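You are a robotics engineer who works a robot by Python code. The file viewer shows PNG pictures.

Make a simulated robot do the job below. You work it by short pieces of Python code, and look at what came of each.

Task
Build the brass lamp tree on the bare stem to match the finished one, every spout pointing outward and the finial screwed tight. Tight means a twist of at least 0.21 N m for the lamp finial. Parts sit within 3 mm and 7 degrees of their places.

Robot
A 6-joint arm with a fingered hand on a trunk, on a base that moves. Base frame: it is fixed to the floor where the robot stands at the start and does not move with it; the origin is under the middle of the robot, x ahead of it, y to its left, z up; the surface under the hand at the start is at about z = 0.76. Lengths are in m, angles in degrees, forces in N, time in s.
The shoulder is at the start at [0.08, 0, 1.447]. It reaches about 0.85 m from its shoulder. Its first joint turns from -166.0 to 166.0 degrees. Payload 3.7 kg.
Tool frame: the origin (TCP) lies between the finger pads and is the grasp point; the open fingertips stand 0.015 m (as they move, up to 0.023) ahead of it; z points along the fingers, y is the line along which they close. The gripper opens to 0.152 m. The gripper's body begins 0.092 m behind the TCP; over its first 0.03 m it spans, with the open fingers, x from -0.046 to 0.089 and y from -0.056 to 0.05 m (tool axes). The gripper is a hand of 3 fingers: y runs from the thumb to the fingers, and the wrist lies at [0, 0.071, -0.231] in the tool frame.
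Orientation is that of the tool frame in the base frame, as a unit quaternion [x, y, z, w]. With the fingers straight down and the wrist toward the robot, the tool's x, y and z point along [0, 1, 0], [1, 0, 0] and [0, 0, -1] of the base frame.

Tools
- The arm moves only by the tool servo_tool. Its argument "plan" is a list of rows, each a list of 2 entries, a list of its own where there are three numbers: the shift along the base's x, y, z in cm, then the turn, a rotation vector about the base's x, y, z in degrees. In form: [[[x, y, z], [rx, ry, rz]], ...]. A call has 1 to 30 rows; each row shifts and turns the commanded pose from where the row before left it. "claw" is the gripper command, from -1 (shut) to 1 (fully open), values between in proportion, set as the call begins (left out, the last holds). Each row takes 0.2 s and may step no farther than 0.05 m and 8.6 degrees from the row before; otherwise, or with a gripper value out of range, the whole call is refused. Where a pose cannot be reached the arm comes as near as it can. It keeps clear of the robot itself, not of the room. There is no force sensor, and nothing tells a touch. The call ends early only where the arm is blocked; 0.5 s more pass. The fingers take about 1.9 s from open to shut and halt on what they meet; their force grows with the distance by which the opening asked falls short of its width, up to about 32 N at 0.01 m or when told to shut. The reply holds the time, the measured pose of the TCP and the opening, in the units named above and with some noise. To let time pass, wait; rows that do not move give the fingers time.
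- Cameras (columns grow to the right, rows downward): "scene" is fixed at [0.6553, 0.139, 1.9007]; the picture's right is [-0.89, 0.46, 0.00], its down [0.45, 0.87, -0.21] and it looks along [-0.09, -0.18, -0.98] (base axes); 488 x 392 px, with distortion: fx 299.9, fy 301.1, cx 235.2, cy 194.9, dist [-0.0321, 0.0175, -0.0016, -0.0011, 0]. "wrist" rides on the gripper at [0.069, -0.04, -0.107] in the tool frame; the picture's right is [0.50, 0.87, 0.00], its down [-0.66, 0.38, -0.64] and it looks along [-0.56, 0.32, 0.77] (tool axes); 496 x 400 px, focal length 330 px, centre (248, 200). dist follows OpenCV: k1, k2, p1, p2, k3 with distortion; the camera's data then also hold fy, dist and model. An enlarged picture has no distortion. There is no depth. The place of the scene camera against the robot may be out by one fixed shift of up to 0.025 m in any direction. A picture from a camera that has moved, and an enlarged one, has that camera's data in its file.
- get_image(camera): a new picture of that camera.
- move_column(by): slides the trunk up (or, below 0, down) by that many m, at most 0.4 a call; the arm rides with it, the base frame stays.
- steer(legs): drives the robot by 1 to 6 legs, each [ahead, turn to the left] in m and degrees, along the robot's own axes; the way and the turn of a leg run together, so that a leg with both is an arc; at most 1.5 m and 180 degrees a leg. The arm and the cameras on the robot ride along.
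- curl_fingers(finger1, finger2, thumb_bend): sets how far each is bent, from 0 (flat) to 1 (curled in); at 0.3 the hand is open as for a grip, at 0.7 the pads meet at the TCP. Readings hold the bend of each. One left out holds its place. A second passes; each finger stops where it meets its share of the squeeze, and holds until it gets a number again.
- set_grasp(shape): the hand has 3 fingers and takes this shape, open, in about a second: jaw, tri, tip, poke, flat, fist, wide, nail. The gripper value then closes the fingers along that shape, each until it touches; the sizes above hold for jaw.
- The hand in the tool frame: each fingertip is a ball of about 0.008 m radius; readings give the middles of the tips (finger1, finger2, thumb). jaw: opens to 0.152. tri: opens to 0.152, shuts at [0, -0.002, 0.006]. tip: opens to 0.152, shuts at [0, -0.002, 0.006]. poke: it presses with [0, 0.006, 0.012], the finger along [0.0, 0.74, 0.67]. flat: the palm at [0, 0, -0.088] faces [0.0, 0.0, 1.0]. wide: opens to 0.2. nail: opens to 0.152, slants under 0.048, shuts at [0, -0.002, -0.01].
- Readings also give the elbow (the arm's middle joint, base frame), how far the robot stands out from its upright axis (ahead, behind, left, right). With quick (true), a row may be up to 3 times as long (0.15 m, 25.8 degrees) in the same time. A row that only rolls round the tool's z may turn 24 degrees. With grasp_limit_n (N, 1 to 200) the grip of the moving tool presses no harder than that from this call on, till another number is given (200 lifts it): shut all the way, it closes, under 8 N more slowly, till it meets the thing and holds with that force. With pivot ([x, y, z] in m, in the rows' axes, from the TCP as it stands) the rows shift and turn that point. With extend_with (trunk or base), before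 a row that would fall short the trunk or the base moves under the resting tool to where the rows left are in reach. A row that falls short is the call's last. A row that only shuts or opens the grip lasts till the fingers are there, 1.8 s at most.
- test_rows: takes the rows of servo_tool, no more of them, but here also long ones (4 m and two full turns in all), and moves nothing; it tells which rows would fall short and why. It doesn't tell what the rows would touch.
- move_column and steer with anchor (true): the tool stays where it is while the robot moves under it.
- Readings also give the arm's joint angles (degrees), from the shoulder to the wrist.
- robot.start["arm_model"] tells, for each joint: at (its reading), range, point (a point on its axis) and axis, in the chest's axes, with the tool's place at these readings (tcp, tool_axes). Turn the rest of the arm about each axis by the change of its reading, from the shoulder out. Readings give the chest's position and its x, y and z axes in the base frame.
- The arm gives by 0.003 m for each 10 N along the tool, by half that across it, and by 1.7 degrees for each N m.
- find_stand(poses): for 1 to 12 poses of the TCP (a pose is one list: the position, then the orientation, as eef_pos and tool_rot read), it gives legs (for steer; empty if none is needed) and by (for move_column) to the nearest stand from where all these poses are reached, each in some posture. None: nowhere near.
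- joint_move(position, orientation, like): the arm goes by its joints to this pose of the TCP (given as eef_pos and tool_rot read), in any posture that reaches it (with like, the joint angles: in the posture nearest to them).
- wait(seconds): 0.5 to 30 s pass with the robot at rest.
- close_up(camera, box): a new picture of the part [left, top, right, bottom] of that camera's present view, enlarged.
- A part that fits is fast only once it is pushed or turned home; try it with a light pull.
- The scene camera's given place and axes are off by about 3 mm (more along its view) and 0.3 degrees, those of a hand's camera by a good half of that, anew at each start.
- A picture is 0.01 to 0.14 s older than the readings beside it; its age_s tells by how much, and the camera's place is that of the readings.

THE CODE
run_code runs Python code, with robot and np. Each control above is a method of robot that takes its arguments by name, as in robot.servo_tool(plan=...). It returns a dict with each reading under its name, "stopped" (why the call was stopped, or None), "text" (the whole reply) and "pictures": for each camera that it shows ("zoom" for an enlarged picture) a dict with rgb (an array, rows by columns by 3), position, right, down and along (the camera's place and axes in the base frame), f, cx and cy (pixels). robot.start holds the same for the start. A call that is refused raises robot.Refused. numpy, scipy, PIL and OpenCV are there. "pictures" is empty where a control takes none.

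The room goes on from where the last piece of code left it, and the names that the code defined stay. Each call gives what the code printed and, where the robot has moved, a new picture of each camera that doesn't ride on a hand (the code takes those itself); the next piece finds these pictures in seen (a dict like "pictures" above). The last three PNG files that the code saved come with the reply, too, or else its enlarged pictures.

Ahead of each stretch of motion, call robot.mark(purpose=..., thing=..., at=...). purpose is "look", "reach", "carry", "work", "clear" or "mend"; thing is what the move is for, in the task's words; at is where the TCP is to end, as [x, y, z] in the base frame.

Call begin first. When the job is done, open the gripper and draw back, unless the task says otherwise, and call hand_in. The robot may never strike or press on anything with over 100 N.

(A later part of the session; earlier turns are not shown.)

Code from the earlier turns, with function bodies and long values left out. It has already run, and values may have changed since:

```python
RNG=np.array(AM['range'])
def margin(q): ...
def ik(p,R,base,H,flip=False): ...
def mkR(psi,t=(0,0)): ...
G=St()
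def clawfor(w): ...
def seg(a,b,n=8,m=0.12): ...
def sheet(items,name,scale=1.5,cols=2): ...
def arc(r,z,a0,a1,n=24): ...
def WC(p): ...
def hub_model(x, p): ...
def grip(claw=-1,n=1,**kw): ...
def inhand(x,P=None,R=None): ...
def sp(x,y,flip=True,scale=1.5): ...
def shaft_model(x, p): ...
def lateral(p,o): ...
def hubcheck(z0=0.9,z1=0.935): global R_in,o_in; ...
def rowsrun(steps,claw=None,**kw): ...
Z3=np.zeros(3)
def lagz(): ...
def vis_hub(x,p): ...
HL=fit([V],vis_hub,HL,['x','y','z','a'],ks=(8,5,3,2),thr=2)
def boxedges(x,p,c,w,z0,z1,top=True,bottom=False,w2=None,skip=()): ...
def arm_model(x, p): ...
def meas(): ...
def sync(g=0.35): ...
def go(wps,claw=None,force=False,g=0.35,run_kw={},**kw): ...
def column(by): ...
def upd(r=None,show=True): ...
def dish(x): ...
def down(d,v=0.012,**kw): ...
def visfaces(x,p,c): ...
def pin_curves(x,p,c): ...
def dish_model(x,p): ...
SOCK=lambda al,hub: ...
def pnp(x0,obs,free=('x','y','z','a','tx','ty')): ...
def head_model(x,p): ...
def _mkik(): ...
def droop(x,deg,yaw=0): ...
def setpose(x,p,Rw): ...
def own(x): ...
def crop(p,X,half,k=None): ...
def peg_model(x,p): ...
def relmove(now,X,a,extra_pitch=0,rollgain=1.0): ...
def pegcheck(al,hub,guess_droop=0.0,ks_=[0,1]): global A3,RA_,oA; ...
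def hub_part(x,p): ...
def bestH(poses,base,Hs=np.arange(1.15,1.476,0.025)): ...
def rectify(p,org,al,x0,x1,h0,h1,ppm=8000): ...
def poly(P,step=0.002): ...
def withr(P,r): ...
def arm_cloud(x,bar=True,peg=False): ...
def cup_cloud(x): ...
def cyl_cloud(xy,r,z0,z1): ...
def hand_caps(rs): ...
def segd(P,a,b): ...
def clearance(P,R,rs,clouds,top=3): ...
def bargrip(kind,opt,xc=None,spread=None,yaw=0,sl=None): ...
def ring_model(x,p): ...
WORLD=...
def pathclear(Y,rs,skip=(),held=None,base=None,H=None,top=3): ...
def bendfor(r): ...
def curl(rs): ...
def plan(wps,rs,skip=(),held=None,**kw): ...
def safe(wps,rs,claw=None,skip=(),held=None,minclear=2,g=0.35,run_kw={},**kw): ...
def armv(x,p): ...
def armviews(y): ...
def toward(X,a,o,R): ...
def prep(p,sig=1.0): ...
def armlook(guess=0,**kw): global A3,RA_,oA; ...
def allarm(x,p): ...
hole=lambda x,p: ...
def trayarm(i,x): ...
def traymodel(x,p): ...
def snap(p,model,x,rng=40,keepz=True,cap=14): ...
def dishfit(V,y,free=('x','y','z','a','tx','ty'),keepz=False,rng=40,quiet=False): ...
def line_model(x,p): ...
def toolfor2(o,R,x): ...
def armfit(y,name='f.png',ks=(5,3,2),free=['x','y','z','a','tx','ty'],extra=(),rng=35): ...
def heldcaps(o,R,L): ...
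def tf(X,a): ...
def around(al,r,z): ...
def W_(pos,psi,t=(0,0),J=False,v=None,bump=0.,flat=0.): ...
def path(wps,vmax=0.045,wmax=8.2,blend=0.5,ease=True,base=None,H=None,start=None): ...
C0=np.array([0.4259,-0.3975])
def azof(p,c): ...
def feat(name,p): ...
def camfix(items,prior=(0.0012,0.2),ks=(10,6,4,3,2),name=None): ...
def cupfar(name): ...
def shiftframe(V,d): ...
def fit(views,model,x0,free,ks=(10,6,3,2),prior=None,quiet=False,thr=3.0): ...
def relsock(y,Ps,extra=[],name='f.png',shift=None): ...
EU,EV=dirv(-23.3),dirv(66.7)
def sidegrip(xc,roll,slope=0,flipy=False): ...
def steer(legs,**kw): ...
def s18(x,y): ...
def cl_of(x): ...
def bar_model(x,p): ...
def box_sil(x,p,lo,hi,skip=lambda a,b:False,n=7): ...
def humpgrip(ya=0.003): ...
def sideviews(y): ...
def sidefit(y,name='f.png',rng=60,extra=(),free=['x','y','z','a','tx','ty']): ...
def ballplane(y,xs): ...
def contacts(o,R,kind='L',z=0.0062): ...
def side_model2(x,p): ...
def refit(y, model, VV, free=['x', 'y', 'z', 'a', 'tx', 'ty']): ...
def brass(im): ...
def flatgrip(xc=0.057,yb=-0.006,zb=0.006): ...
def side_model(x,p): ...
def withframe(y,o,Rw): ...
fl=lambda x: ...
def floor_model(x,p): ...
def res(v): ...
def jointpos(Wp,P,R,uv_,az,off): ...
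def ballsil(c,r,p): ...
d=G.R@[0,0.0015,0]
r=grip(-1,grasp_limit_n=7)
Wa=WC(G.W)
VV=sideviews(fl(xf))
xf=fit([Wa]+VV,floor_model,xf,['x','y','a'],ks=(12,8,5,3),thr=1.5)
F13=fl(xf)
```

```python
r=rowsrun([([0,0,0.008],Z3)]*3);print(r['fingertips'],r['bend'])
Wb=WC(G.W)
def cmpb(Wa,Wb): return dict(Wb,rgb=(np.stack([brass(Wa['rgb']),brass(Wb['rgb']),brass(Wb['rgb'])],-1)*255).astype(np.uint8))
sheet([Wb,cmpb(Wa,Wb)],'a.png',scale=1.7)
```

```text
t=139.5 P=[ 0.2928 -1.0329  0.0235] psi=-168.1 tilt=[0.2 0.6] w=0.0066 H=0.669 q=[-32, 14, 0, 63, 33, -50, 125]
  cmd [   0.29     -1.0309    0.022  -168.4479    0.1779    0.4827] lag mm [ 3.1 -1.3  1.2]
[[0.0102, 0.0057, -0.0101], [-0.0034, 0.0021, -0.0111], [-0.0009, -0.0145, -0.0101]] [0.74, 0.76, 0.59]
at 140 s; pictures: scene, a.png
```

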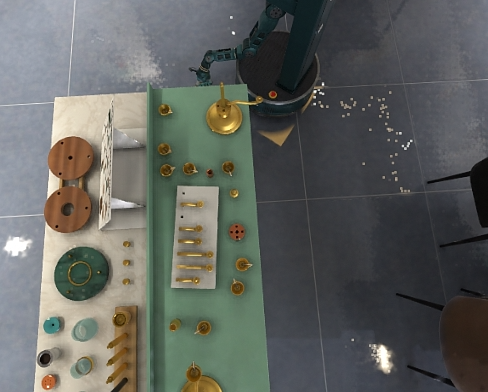

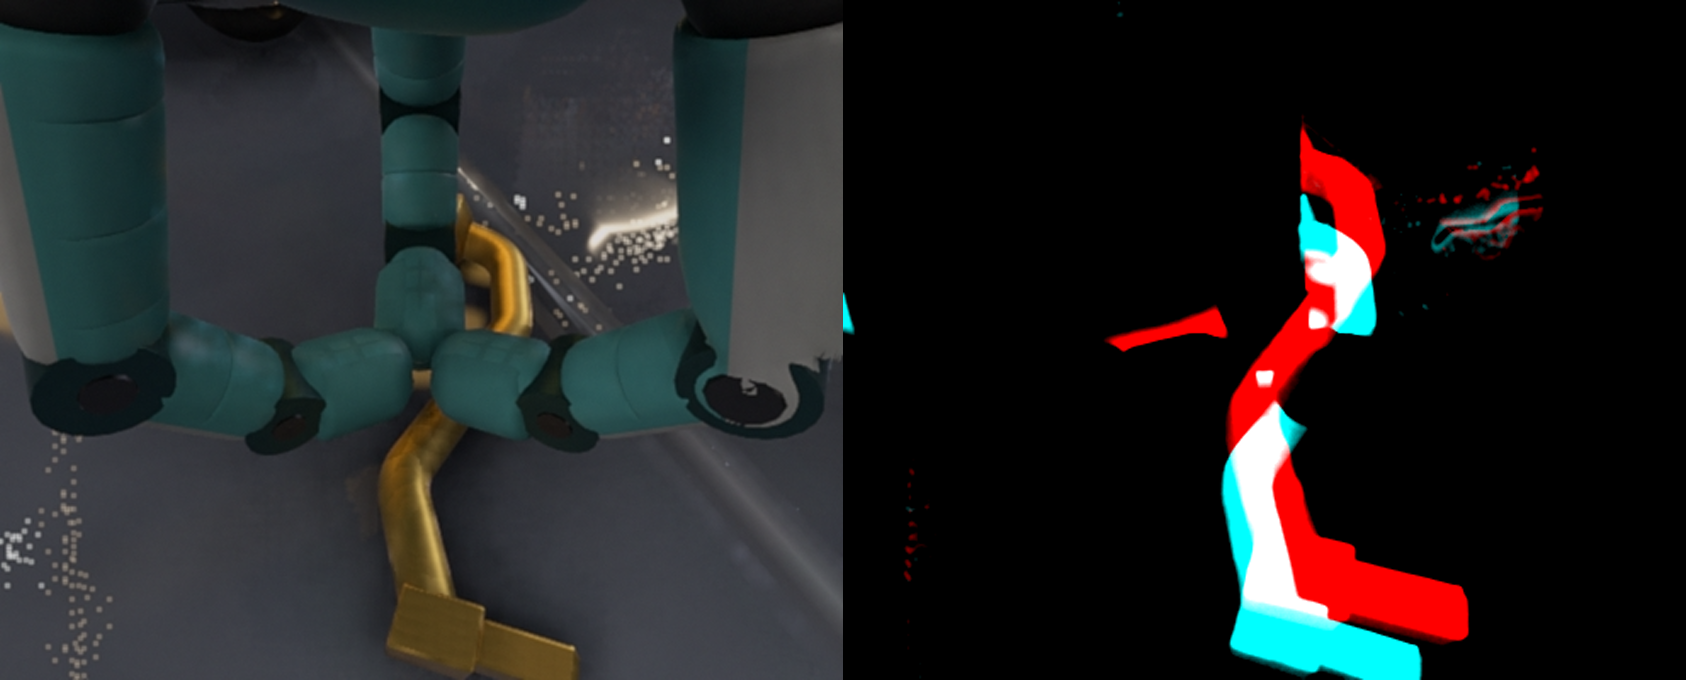

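```python
d=G.R@[-0.010,0,0];d[2]=0.014
r=rowsrun([(d*0.5,Z3),(d*0.5,Z3)],claw=clawfor(0.024),grasp_limit_n=200);print(r['fingertips'],r['bend'])
r=curl([0.0165,0.0165,0.026])
Wa=WC(G.W);VV=sideviews(fl(xf));xf=snap(Wa,floor_model,xf,keepz=True,rng=15);xf=fit([Wa]+VV,floor_model,xf,['x','y','a'],ks=(12,8,5,3),thr=1.5);F13=fl(xf)
print(ballplane(F13,[0.0284,0.035,0.046,0.057,0.07,0.08]))
sheet([(Wa,side_model(F13,Wa)),(VV[2],side_model(F13,VV[2]))],'a.png',scale=1.7)
```

```text
t=140.7 P=[ 0.289  -1.0239  0.0373] psi=-168.2 tilt=[0.1 0.6] w=0.0227 H=0.669 q=[-32, 12, 0, 70, 30, -53, 128]
  cmd [   0.288    -1.0211    0.036  -168.4479    0.1779    0.4827] lag mm [ 2.  -2.5  1.6]
[[0.0169, 0.0099, -0.0104], [-0.0163, 0.0103, -0.0094], [-0.0001, -0.0194, -0.0095]] [0.7, 0.7, 0.56]
t=141.9 P=[ 0.2891 -1.0241  0.0373] psi=-168.2 tilt=[0.1 0.6] w=0.0162 H=0.669 q=[-32, 12, 0, 70, 30, -53, 128]
tips [[0.0127, 0.0076, 0.004], [-0.0129, 0.007, 0.0035], [0.0002, -0.0202, -0.0007]] [0.67, 0.68, 0.6]
{'x': 0.3354, 'y': -1.0672, 'a': -2.9372} ['49/193', '49/193', '16/193', '58/193']
[[ 0.0304 -0.0068  0.0287]
 [ 0.0235 -0.0072  0.0286]
 [ 0.0119 -0.0078  0.0285]
 [ 0.0004 -0.0085  0.0284]
 [-0.0133 -0.0093  0.0282]
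 [-0.0238 -0.0099  0.0281]]
at 142 s; pictures: scene, a.png
```

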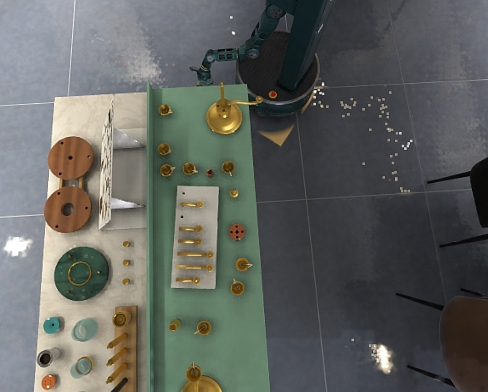

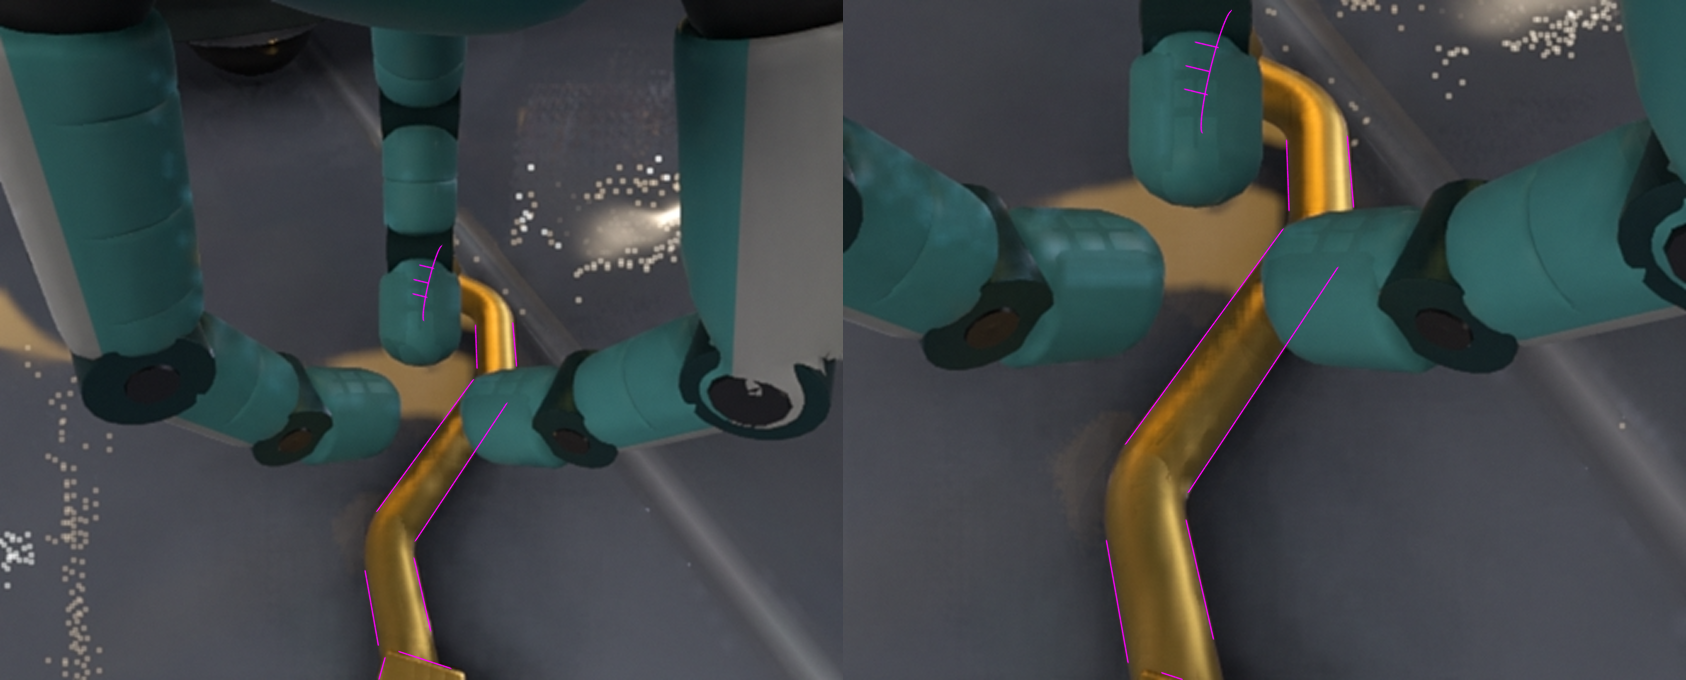

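```python
r=robot.get_image(camera='wrist');print({k:v for k,v in r.items() if k not in('pictures','text')})
Wc=WC(r['pictures']['wrist'])
sheet([Wa,Wc],'a.png',scale=1.7)
```

```text
{'stopped': None, 'taken': ''}
at 142 s; pictures: a.png
```

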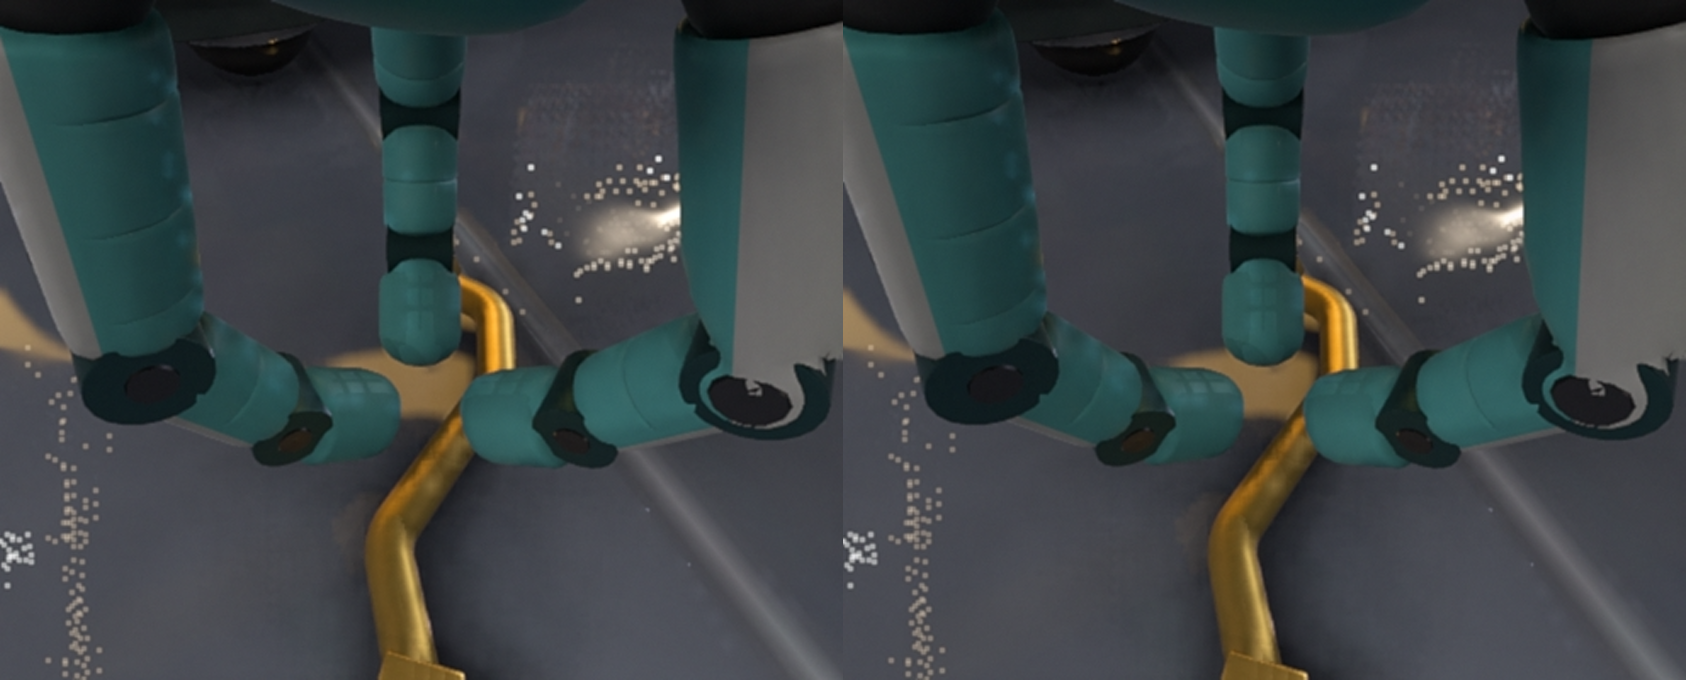

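```python
r=curl([0.0165,0.0165,0.028]);print(r['text'])
```

```text
t=142.8 P=[ 0.2891 -1.0241  0.0373] psi=-168.2 tilt=[0.1 0.6] w=0.0268 H=0.669 q=[-32, 12, 0, 70, 30, -53, 128]
tips [[0.0155, 0.0095, 0.0055], [-0.0149, 0.0089, 0.0057], [-0.0001, -0.03, 0.0053]] [0.65, 0.65, 0.59]
clock: 142.8
eef_pos: [0.2909, -1.0235, 0.038]
tool_rot: [0.776, -0.631, -0.005, 0.002]
width: 0.0268
shape: fingers
bend: [0.65, 0.65, 0.59]
fingertips: [[0.0155, 0.0095, 0.0055], [-0.0149, 0.0089, 0.0057], [-0.0001, -0.03, 0.0053]]
joint angles: [-32.5, 11.6, 0.0, 69.9, 30.4, -53.4, 128.5]
elbow: [-0.0053, -0.9195, 0.343]
trunk travel left (down, up): [-0.029, 0.811]
robot x, y, heading: [-0.1325, -0.8044, -59.9]
stands out: [0.509, 0.268, 0.329, 0.304]
chest position: [-0.1333, -0.8052, 0.6688]
chest axes: [[0.4995, -0.8663, 0.0], [0.8663, 0.4995, -0.0001], [0.0001, 0.0, 1.0]]
at 143 s; pictures: scene
```

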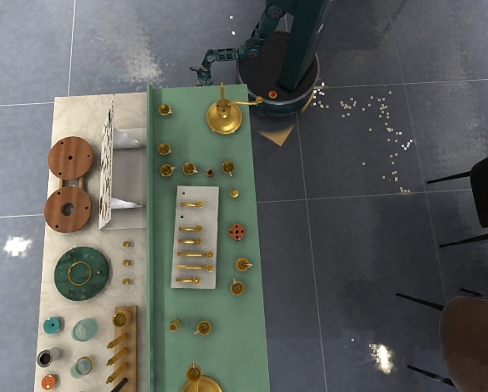

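```python
d=G.R@[0.0004,-0.001,0];d[2]=0.0145-G.cmd[2]
r=down(d,v=0.008,rv=[-0.1,-0.4,-3.3]);print(r['fingertips'],r['bend'])
Wa=WC(G.W);VV=sideviews(fl(xf));xf=snap(Wa,floor_model,xf,keepz=True,rng=10);xf=fit([Wa]+VV,floor_model,xf,['x','y','a'],ks=(12,8,5,3),thr=1.5);F13=fl(xf)
print(ballplane(F13,[0.0284,0.035,0.046,0.057,0.07,0.08]))
y=fit([Wa]+VV,side_model,F13,['x','y','z','a','tx','ty'],ks=(5,3,2),thr=1.5);print(ballplane(y,[0.0284,0.035,0.046,0.057,0.07,0.08]))
sheet([(Wa,side_model(F13,Wa)),VV[2]],'a.png',scale=1.7)
```

```text
t=143.7 P=[ 0.2905 -1.0226  0.0234] psi=-171.6 tilt=[0.1 0.3] w=0.0268 H=0.669 q=[-33, 12, 0, 66, 30, -48, 130]
  cmd [   0.289    -1.0213    0.0145 -171.7477    0.0939    0.0748] lag mm [ 2.2 -1.2  8.5]
[[0.0155, 0.0095, 0.0055], [-0.0149, 0.0089, 0.0057], [-0.0001, -0.03, 0.0053]] [0.65, 0.65, 0.59]
{'x': 0.3348, 'y': -1.0662, 'a': -3.0479} ['58/193', '42/193', '24/193', '62/193']
[[ 0.03   -0.0062  0.0148]
 [ 0.0231 -0.0062  0.0148]
 [ 0.0115 -0.0062  0.0146]
 [-0.     -0.0063  0.0145]
 [-0.0137 -0.0063  0.0144]
 [-0.0242 -0.0063  0.0143]]
{'x': 0.3353, 'y': -1.0666, 'z': 0.0066, 'a': 114.9514, 'tx': 36.983, 'ty': -73.2194} ['54/200', '58/200', '28/200', '68/200']
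[[ 0.0306 -0.0067  0.0125]
 [ 0.0237 -0.0067  0.0126]
 [ 0.0121 -0.0067  0.0128]
 [ 0.0005 -0.0066  0.013 ]
 [-0.0131 -0.0065  0.0132]
 [-0.0236 -0.0065  0.0134]]
at 144 s; pictures: scene, a.png
```

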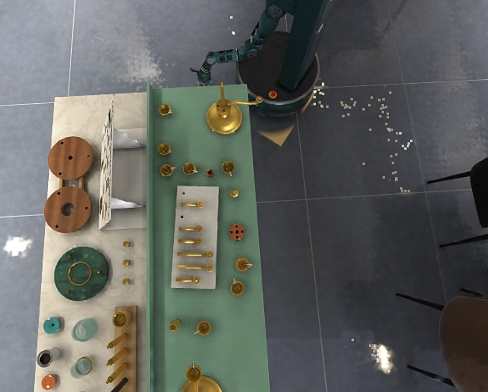

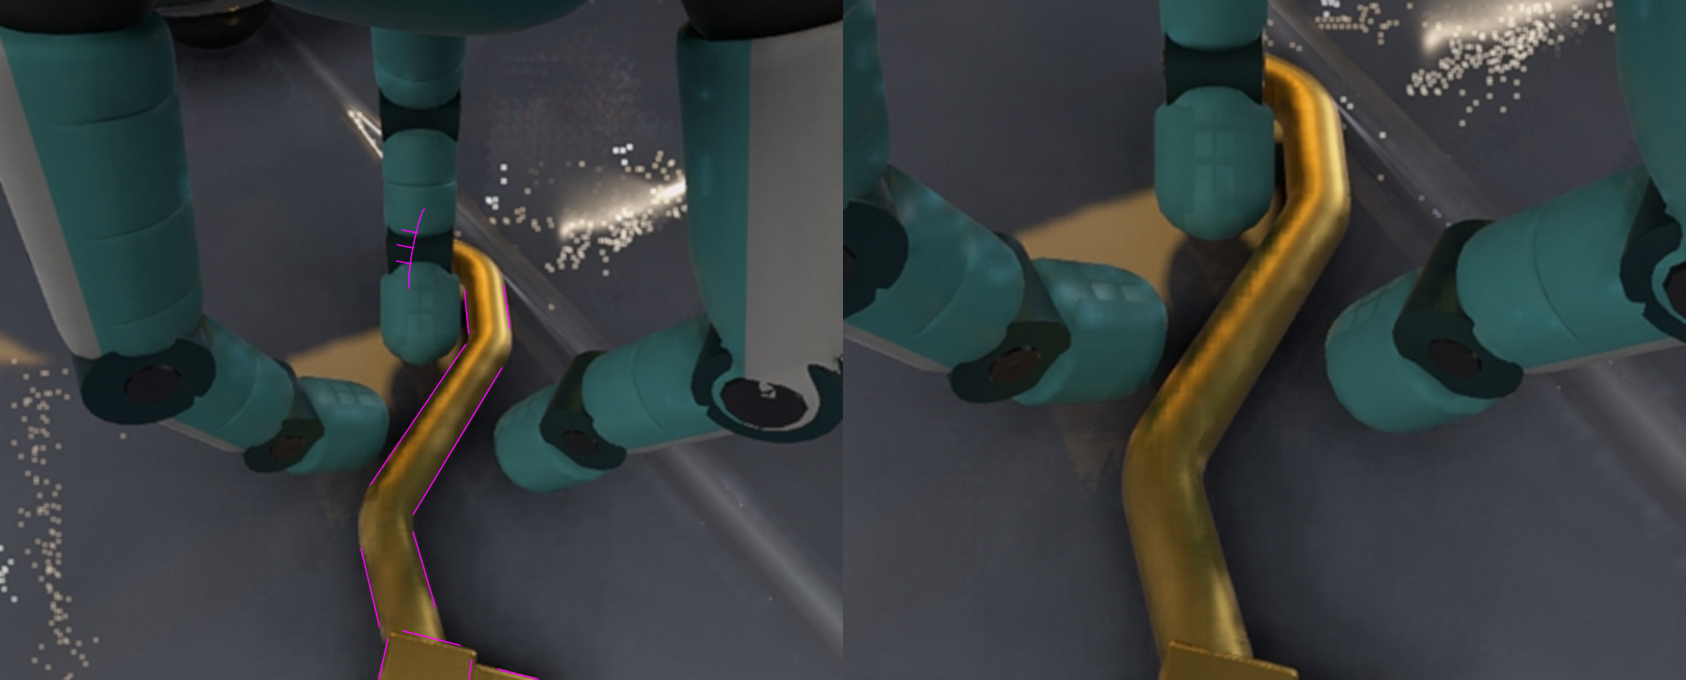

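```python
print(r['text']);print(RNG)
q=ik(G.cmd[:3],mkR(G.cmd[3],G.cmd[4:]),G.base,G.H);print(q,margin(q))
print(robot.test_rows(plan=[[[0,0,-0.4],[0,0,0]],[[0,0,-0.4],[0,0,0]]])['text'])
```

```text
clock: 143.7
eef_pos: [0.292, -1.0225, 0.0227]
tool_rot: [0.757, -0.653, -0.003, 0.002]
width: 0.0268
shape: fingers
bend: [0.65, 0.65, 0.59]
fingertips: [[0.0155, 0.0095, 0.0055], [-0.0149, 0.0089, 0.0057], [-0.0001, -0.03, 0.0053]]
joint angles: [-33.3, 12.1, 0.0, 65.9, 29.9, -47.9, 130.5]
elbow: [-0.0014, -0.9245, 0.3429]
out of reach, approached as far as the arm can: row 3 (row 3: the arm would meet the robot's body; short by 0.003 m and 0.0 degrees)
joints allow a turn about the tool's z of: [0.0, -80.0]
trunk travel left (down, up): [-0.029, 0.811]
robot x, y, heading: [-0.1325, -0.8044, -59.9]
stands out: [0.51, 0.268, 0.33, 0.304]
chest position: [-0.1333, -0.8053, 0.6688]
chest axes: [[0.4994, -0.8663, -0.0001], [0.8663, 0.4994, -0.0001], [0.0001, 0.0, 1.0]]
[[-164.  164.]
 [ -66.  124.]
 [   0.    0.]
 [   2.  147.]
 [-164.  164.]
 [-115.   55.]
 [-172.  172.]]
[-33.3239  11.8457   0.      64.2623  30.8352 -46.0437 129.3451] 42.654942559293204
would fall short: row 1, 2 (row 1: the arm would meet the robot's body; short by 0.004 m and 0.0 degrees; the last pose is in reach with the trunk moved by 0.05 m; with extend_with the robot looks for a place from which the rows are in reach)
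fingertips at the last pose, as now bent (base frame): [[0.285, -1.04, 0.009], [0.281, -1.01, 0.009], [0.32, -1.019, 0.009]]
at 144 s; pictures: scene
```

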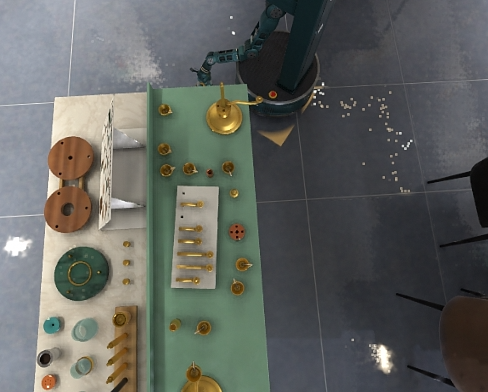

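```python
G.cmd[2]=0.0218
r=rowsrun([([0,0,-0.004],Z3),([0,0,-0.002],Z3)],extend_with='trunk');print(r['text'])
Wa=WC(G.W);VV=sideviews(fl(xf));xf=snap(Wa,floor_model,xf,keepz=True,rng=10);xf=fit([Wa]+VV,floor_model,xf,['x','y','a'],ks=(12,8,5,3),thr=1.5);F13=fl(xf)
print(ballplane(F13,[0.0284,0.035,0.046,0.057,0.07,0.08]))
y=fit([Wa]+VV,side_model,F13,['x','y','z','a','tx','ty'],ks=(5,3,2),thr=1.5);print(ballplane(y,[0.0284,0.035,0.046,0.057,0.07,0.08]))
sheet([(Wa,side_model(F13,Wa)),VV[2]],'a.png',scale=1.7)
```

```text
t=145.5 P=[ 0.2917 -1.0238  0.0174] psi=-171.6 tilt=[0.2 0.3] w=0.0268 H=0.720 q=[-33, 19, 0, 41, 42, -34, 114]
  cmd [   0.289    -1.0213    0.0158 -171.7477    0.0939    0.0748] lag mm [ 2.3 -2.4  1.2]
clock: 145.5
eef_pos: [0.291, -1.0236, 0.0166]
tool_rot: [0.757, -0.653, -0.002, 0.002]
width: 0.0268
shape: fingers
bend: [0.65, 0.65, 0.59]
fingertips: [[0.0155, 0.0095, 0.0055], [-0.0149, 0.0089, 0.0057], [-0.0001, -0.03, 0.0053]]
joint angles: [-33.2, 19.1, 0.0, 41.2, 42.2, -33.5, 114.4]
elbow: [0.0348, -0.9385, 0.4076]
joints allow a turn about the tool's z of: [20.0, -30.0]
moved under the tool (ahead, left, up): [0.0, 0.0, 0.05]
trunk travel left (down, up): [-0.079, 0.761]
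robot x, y, heading: [-0.1325, -0.8044, -59.9]
stands out: [0.511, 0.268, 0.33, 0.304]
chest position: [-0.1337, -0.8053, 0.7204]
chest axes: [[0.4994, -0.8663, 0.0], [0.8663, 0.4994, -0.0001], [0.0001, 0.0, 1.0]]
{'x': 0.3359, 'y': -1.0668, 'a': -3.154} ['58/193', '45/193', '23/193', '63/193']
[[ 0.0293 -0.0064  0.0088]
 [ 0.0224 -0.0064  0.0087]
 [ 0.0108 -0.0064  0.0086]
 [-0.0007 -0.0064  0.0085]
 [-0.0144 -0.0065  0.0084]
 [-0.0249 -0.0065  0.0083]]
{'x': 0.3365, 'y': -1.0672, 'z': 0.0078, 'a': 114.9248, 'tx': 38.7751, 'ty': -77.7302} ['62/193', '60/193', '28/193', '61/193']
[[ 0.0299 -0.0068  0.0073]
 [ 0.0229 -0.0068  0.0073]
 [ 0.0114 -0.0068  0.0073]
 [-0.0002 -0.0067  0.0072]
 [-0.0139 -0.0067  0.0071]
 [-0.0244 -0.0067  0.0071]]
at 146 s; pictures: scene, a.png
```

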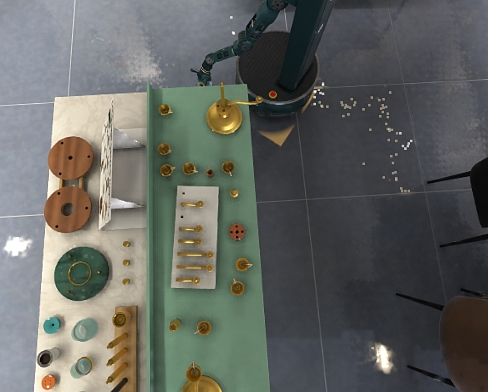

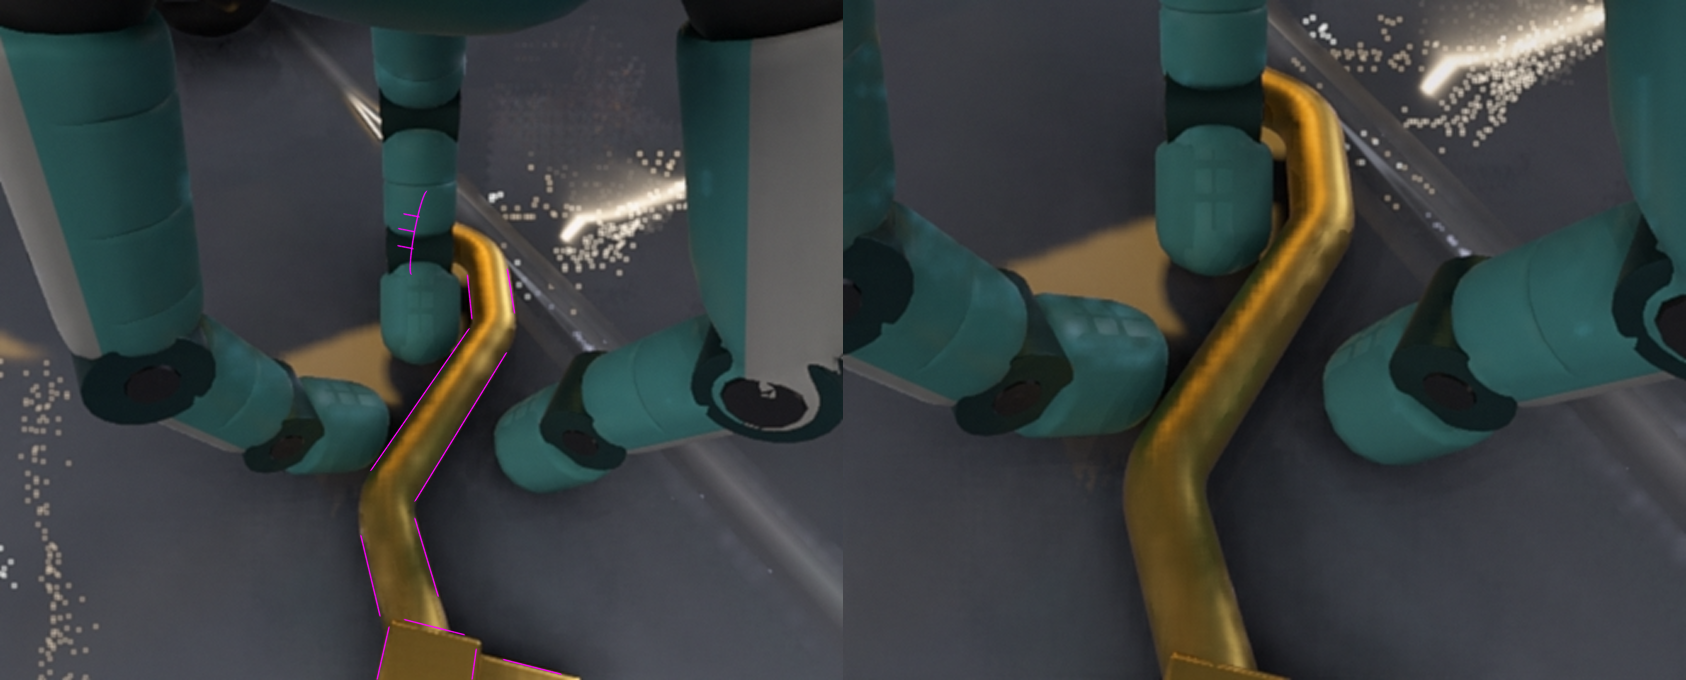

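```python
r=rowsrun([([0,0,-0.0019],Z3)],extend_with='trunk');print(r['fingertips'],'reach' in r['text'])
r=robot.curl_fingers(thumb_bend=0.69);upd(r);print(r['fingertips'],r['bend'],'lag',((G.P+np.array(r['eef_pos']))/2*1e3-G.cmd[:3]*1e3).round(1))
Wa=WC(G.W);VV=sideviews(fl(xf));xf=fit([Wa]+VV,floor_model,xf,['x','y','a'],ks=(16,12,8,5,3),thr=1.5);F13=fl(xf)
y=fit([Wa]+VV,side_model,F13,['x','y','z','a','tx','ty'],ks=(5,3,2),thr=1.5);print(ballplane(y,[0.0284,0.035,0.046,0.057,0.07,0.08]))
sheet([(Wa,side_model(y,Wa)),VV[2]],'a.png',scale=1.7)
```

```text
t=145.9 P=[ 0.2913 -1.0241  0.0155] psi=-171.6 tilt=[0.  0.3] w=0.0268 H=0.720 q=[-33, 19, 0, 40, 43, -33, 114]
  cmd [   0.289    -1.0213    0.0139 -171.7477    0.0939    0.0748] lag mm [ 2.4 -2.5  1.9]
[[0.0155, 0.0095, 0.0055], [-0.0149, 0.0089, 0.0057], [-0.0001, -0.03, 0.0053]] False
t=147.1 P=[ 0.2933 -1.0244  0.0182] psi=-171.5 tilt=[ 0.1 -0.1] w=0.0135 H=0.720 q=[-33, 19, 0, 41, 43, -33, 114]
[[0.0169, 0.0104, 0.0071], [-0.017, 0.0102, 0.0057], [0.0001, -0.0136, 0.0079]] [0.64, 0.64, 0.69] lag [ 4.4 -3.4  3.9]
{'x': 0.3309, 'y': -1.0693, 'a': -7.3827} ['23/193', '11/193', '8/193', '29/193']
{'x': 0.3298, 'y': -1.0686, 'z': 0.0002, 'a': 106.3892, 'tx': 32.4902, 'ty': -79.7751} ['28/193', '22/193', '3/193', '25/193']
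[[ 0.0272 -0.0001  0.0135]
 [ 0.0203 -0.0007  0.013 ]
 [ 0.0088 -0.0017  0.0122]
 [-0.0027 -0.0026  0.0113]
 [-0.0163 -0.0038  0.0103]
 [-0.0267 -0.0046  0.0096]]
at 147 s; pictures: scene, a.png
```

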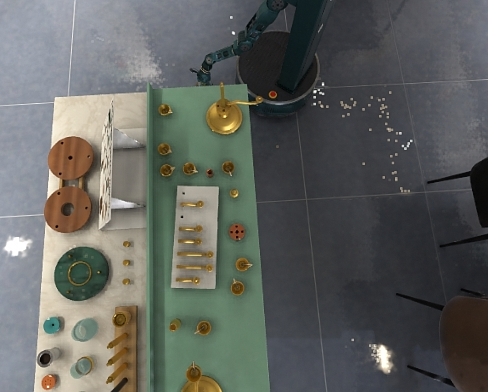

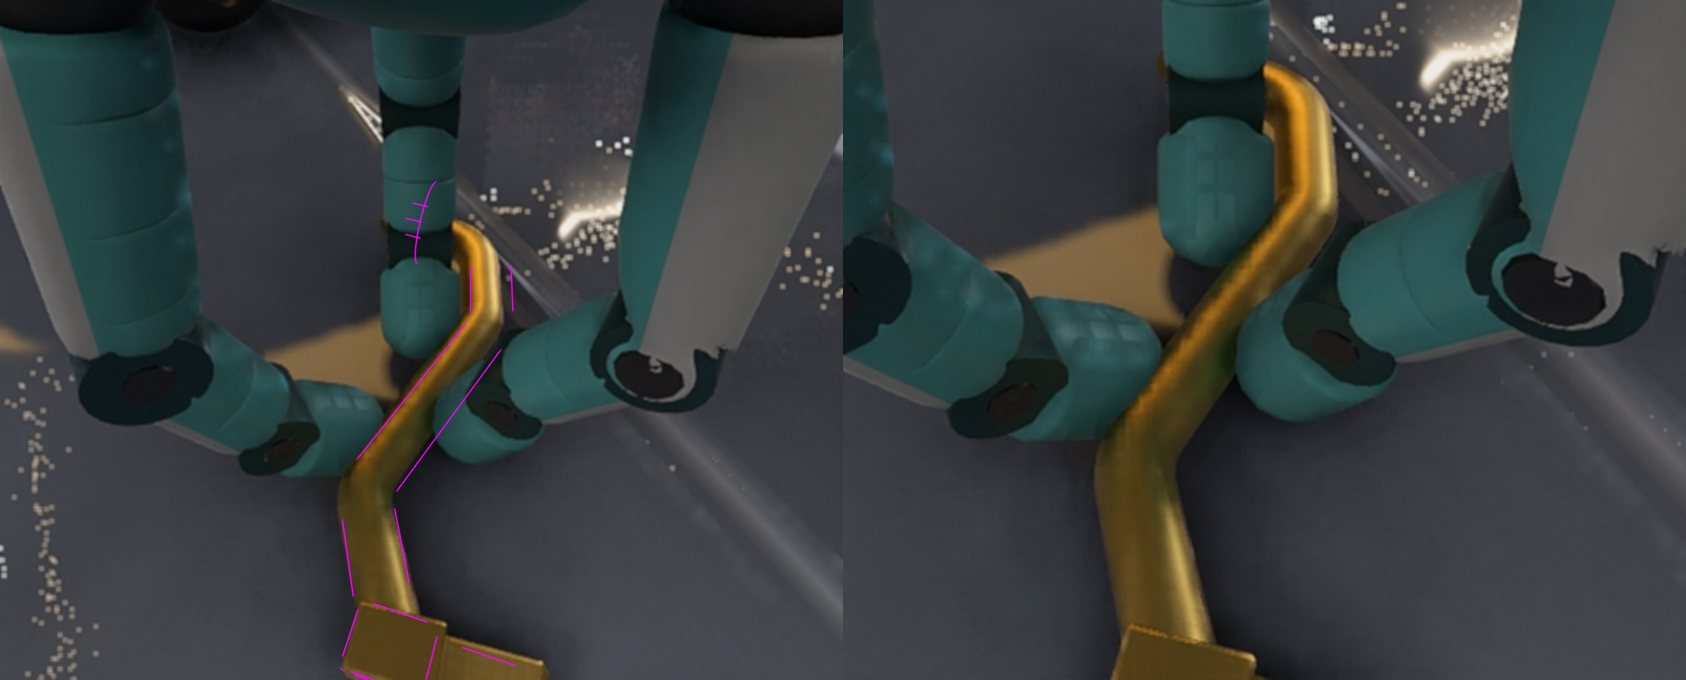

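```python
r=rowsrun([([0,0,0.003],Z3),([0,0,0.004],Z3),([0,0,0.008],Z3)]);print(r['fingertips'],r['bend'])
Wb=WC(G.W)
sheet([Wb,cmpb(Wa,Wb)],'a.png',scale=1.7)
```

```text
t=148.3 P=[ 0.2911 -1.0234  0.0296] psi=-171.5 tilt=[0.2 0.3] w=0.0134 H=0.720 q=[-33, 17, 0, 49, 38, -38, 120]
  cmd [   0.289    -1.0213    0.0289 -171.7477    0.0939    0.0748] lag mm [ 2.  -2.1  1.2]
[[0.0167, 0.01, 0.0054], [-0.017, 0.0102, 0.0057], [0.0005, -0.0132, 0.0063]] [0.64, 0.64, 0.68]
at 148 s; pictures: scene, a.png
```

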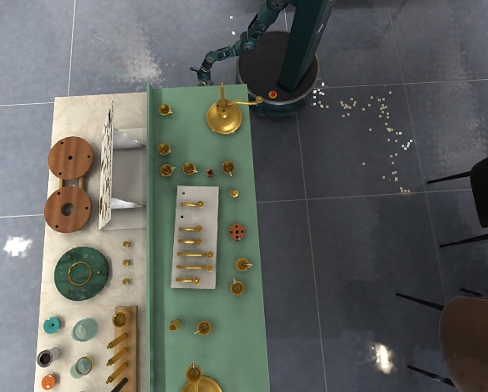

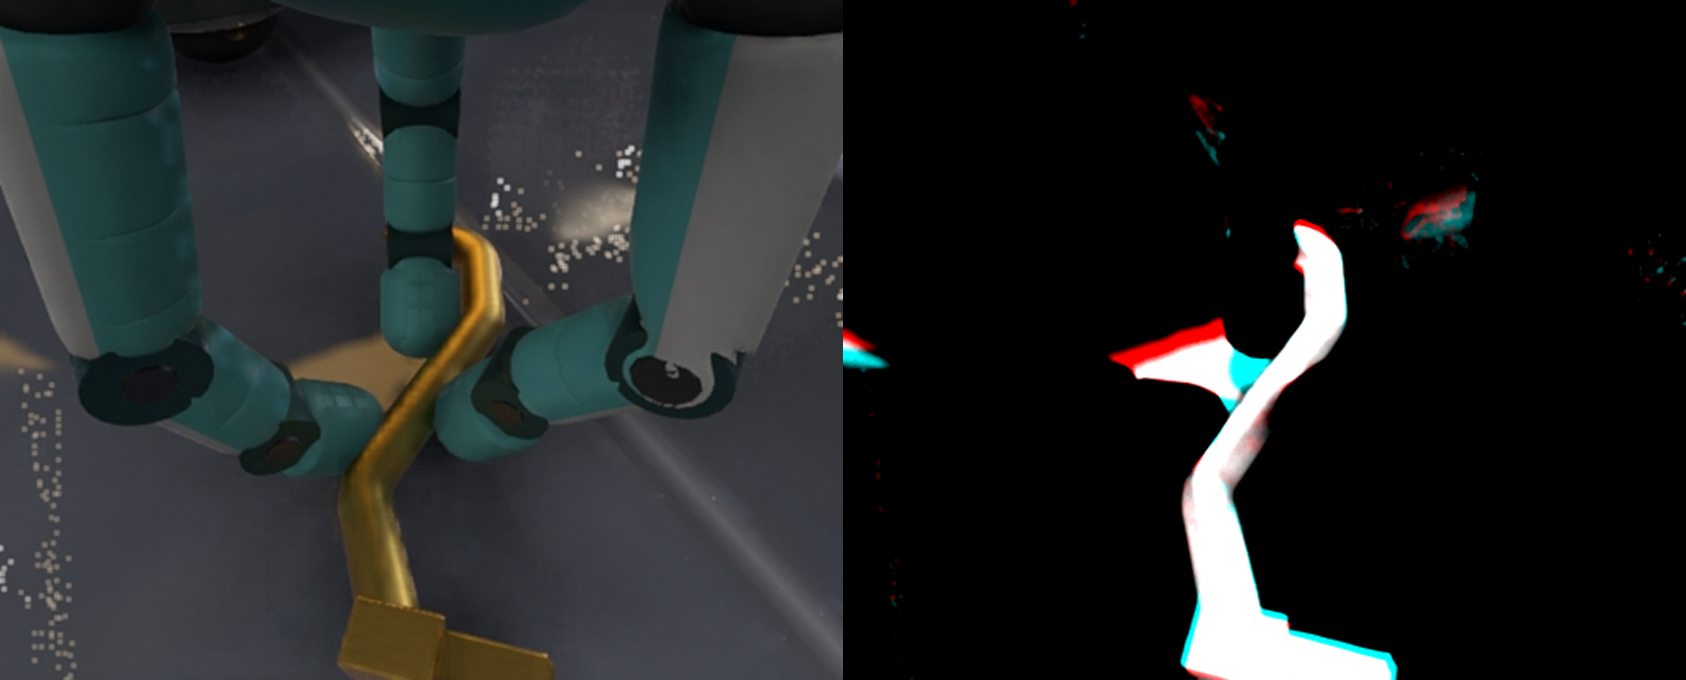

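```python
def camtool(p,P=None,R=None): return p
# hand-picked start: head corners on the upper (-y) face, valley and bend
obs=[(Wb,[0.006,-0.006,0.016],sp(357,597,True,1.7),1),(Wb,[0.006,-0.006,0.0],sp(446,617,True,1.7),1),(Wb,[-0.006,-0.006,0.016],sp(339,660,True,1.7),1),(Wb,[0.004,-0.004,-0.0195],sp(548,655,True,1.7),1),
     (Wb,[0.0825,0,0.0061],sp(486,318,True,1.7),0.5),(Wb,[0.0284,0,0.0237],sp(366,488,True,1.7),0.5),(Wb,[0.108,0,0.0123],sp(482,255,True,1.7),0.3)]
y=pnp(dict(F13,z=F13['z']+0.014),obs)
VV=sideviews(y);A0=fit([Wb]+VV,side_model,y,['x','y','z','a','tx','ty'],ks=(6,4,3,2),thr=1.5);print(ballplane(A0,[0.0284,0.04,0.057,0.074,0.08]))
oA,RA_=inhand(A0);print(oA,RA_.round(3))
r=robot.wait(seconds=2);upd(r);print(r['fingertips']);Wc=WC(G.W)
sheet([(VV[0],side_model(A0,VV[0])),(VV[2],side_model(A0,VV[2])),(Wb,side_model(A0,Wb)),cmpb(Wb,Wc)],'a.png',scale=1.5)
```

```text
{'x': 0.3289, 'y': -1.0669, 'z': 0.0184, 'a': 111.0067, 'tx': 38.353, 'ty': -86.7276} [-2.1  2.1  2.1  1.5 -0.3 -2.1 -0.2 -1.1  0.2 -0.3  0.5 -0.4  0.3  0.3]
{'x': 0.3291, 'y': -1.0677, 'z': 0.022, 'a': 113.4424, 'tx': 39.0714, 'ty': -86.5525} ['51/200', '48/200', '11/200', '30/200']
[[ 0.0286 -0.0005  0.0091]
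 [ 0.0164 -0.001   0.0086]
 [-0.0015 -0.0016  0.0079]
 [-0.0193 -0.0023  0.0073]
 [-0.0256 -0.0025  0.007 ]]
[ 0.0495 -0.031   0.0072] [[-0.962 -0.034  0.272]
 [ 0.274 -0.084  0.958]
 [-0.01   0.996  0.09 ]]
t=150.3 P=[ 0.2909 -1.0234  0.0295] psi=-171.5 tilt=[0.2 0.3] w=0.0134 H=0.720 q=[-33, 16, 0, 49, 38, -38, 120]
[[0.0167, 0.01, 0.0054], [-0.017, 0.0102, 0.0057], [0.0005, -0.0132, 0.0063]]
at 150 s; pictures: scene, a.png
```

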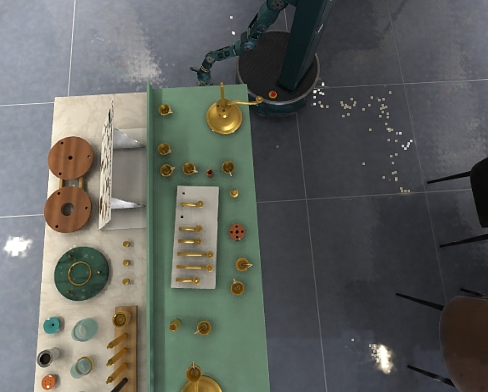

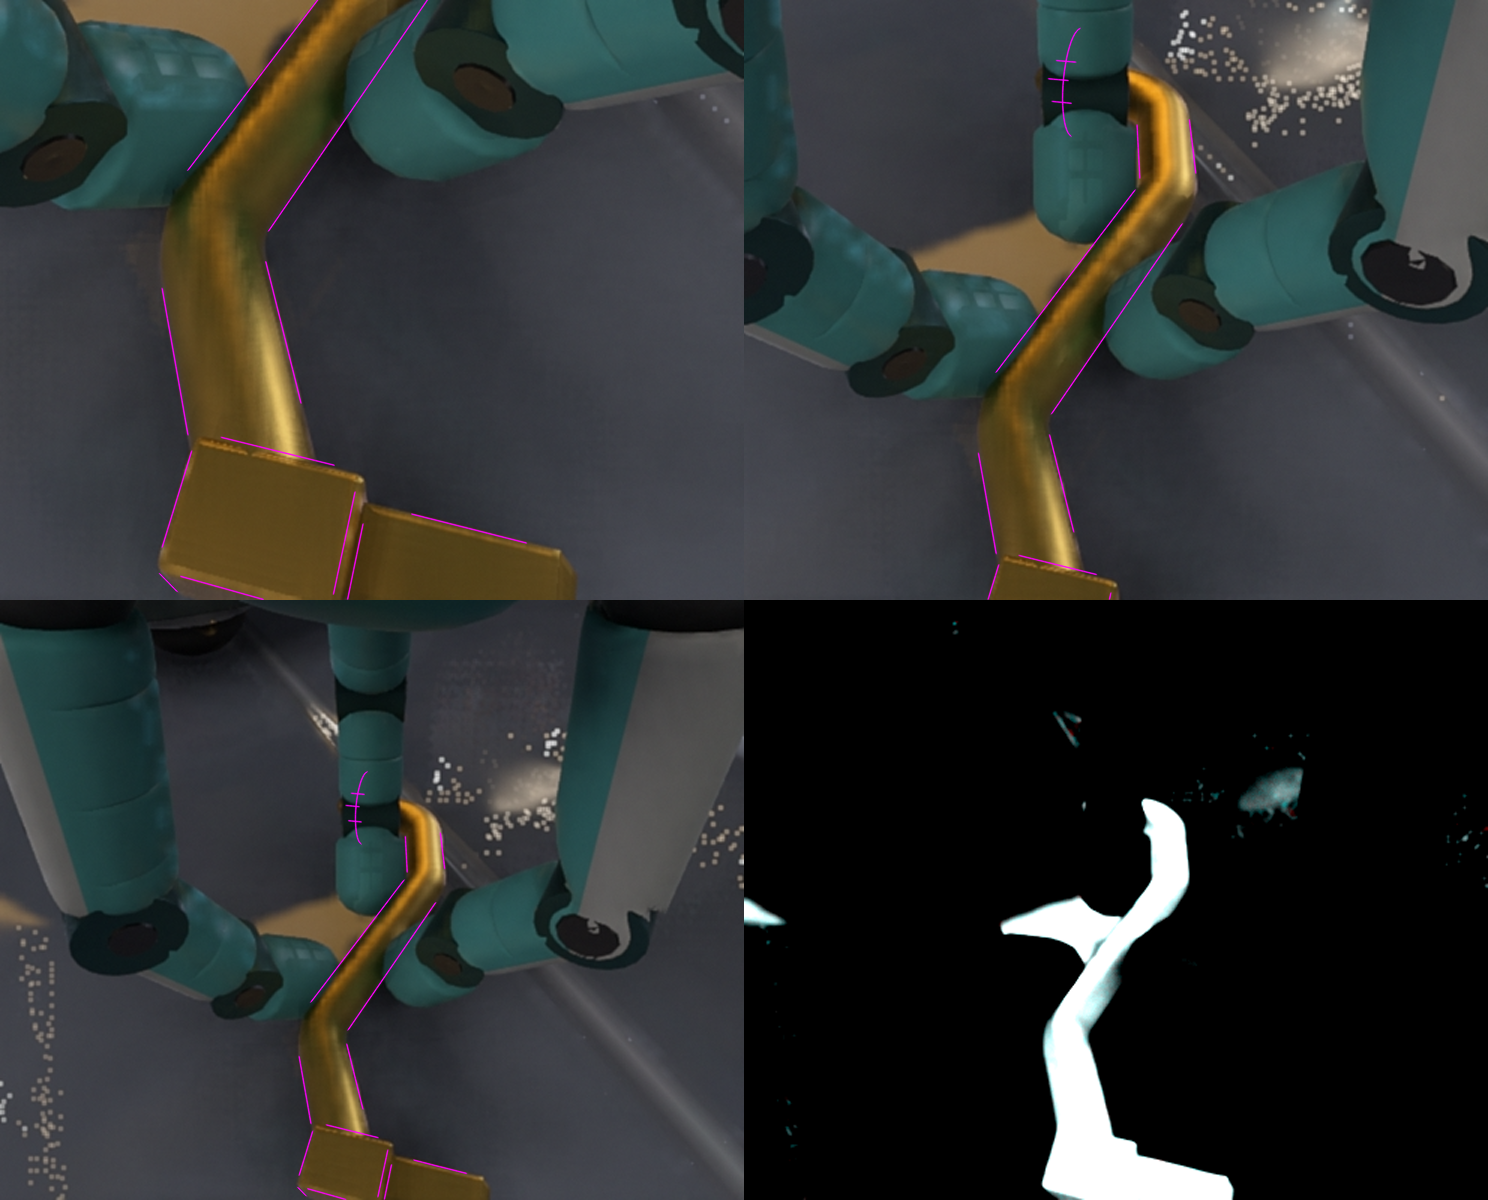

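```python
print(list(WORLD.keys()),HL)
T=dict(A0,x=SOCK(-22.6,HL)[0],y=SOCK(-22.6,HL)[1],z=0.8603,a=-22.6,tx=0,ty=0)
p,ps,t=toolfor2(oA,RA_,T);print(p,ps,t)
for hd in (-60,-30,0,30,67):
    for H in (1.1,1.2,1.3,1.4):
        q=ik(p,mkR(ps,t),(G.base[0],G.base[1],hd),H);print(hd,H,None if q is None else q.round(0),round(margin(q),1))
```

```text
['stem', 'hubL', 'finial', 'sleeve', 'spacer', 'hubC', 'wall', 'ref', 'cup1', 'cup2', 'cup3', 'cup4', 'cup6', 'cup7', 'cup8', 'cup5', 'arm1', 'arm3', 'arm4', 'arm5', 'arm6', 'arm7', 'L157'] {'x': np.float64(0.4259), 'y': np.float64(-0.3975), 'z': 0.8603, 'a': -22.6, 'R': 0.0294, 'wc': 0.0124, 'angc': 0, 'rs': 0.0203, 'ws': 0.0085, 'h': np.float64(0.021029694713390956), 'bottom': 0, 'tx': 0, 'ty': 0}
[ 0.4934 -0.4343  0.8759] -307.8680494708532 [ 88.2444 -35.6963]
-60 1.1 [-83.  53.   0.  44.  50. -68. -46.] 29.7
-60 1.2 None -99
-60 1.3 None -99
-60 1.4 None -99
-30 1.1 [-51.  44.   0.  64.  48. -76. -39.] 39.1
-30 1.2 [-51.  44.   0.  41.  55. -62. -58.] 26.8
-30 1.3 None -99
-30 1.4 None -99
0 1.1 [-17.  39.   0.  73.  49. -82. -38.] 33.4
0 1.2 [-17.  37.   0.  54.  53. -69. -54.] 40.1
0 1.3 None -99
0 1.4 None -99
30 1.1 [ 18.  39.   0.  73.  51. -85. -41.] 30.0
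30 1.2 [ 18.  38.   0.  54.  54. -73. -57.] 39.9
30 1.3 None -99
30 1.4 None -99
67 1.1 [ 59.  46.   0.  60.  53. -84. -48.] 30.7
67 1.2 [ 59.  48.   0.  33.  58. -70. -69.] 19.3
67 1.3 None -99
67 1.4 None -99
at 150 s; pictures: none, as the robot has not moved
```

```python
def virt(P,R,Wp=None):
    Wp=Wp or WC(G.W);q={k:v for k,v in Wp.items() if not k.startswith('_')};M=R@G.R.T
    q['position']=P+M@(np.array(Wp['position'])-G.P)
    for k in('right','down','along'): q[k]=M@np.array(Wp[k])
    return q
EV3=np.r_[EV,0];EU3=np.r_[EU,0];UP=np.array([0,0,1.])
items=[]
for dP in (UP*0.026,UP*0.03-EV3*0.03,UP*0.005-EV3*0.06-EU3*0.03,UP*0.0):
    V=virt(p+dP,mkR(ps,t));items.append((V,hub_model(HL,V)+[arc(0.0294,0.84,0,360,40)+[*C0,0],arc(0.07,0.765,0,360,40)+[*C0,0],arc(0.015,0.8385,0,360,40)+[*C0,0],seg([*C0,0.78],[*C0,1.0],10,0)]))
sheet(items,'a.png',scale=1.3)
```

```text
at 150 s; pictures: a.png
```

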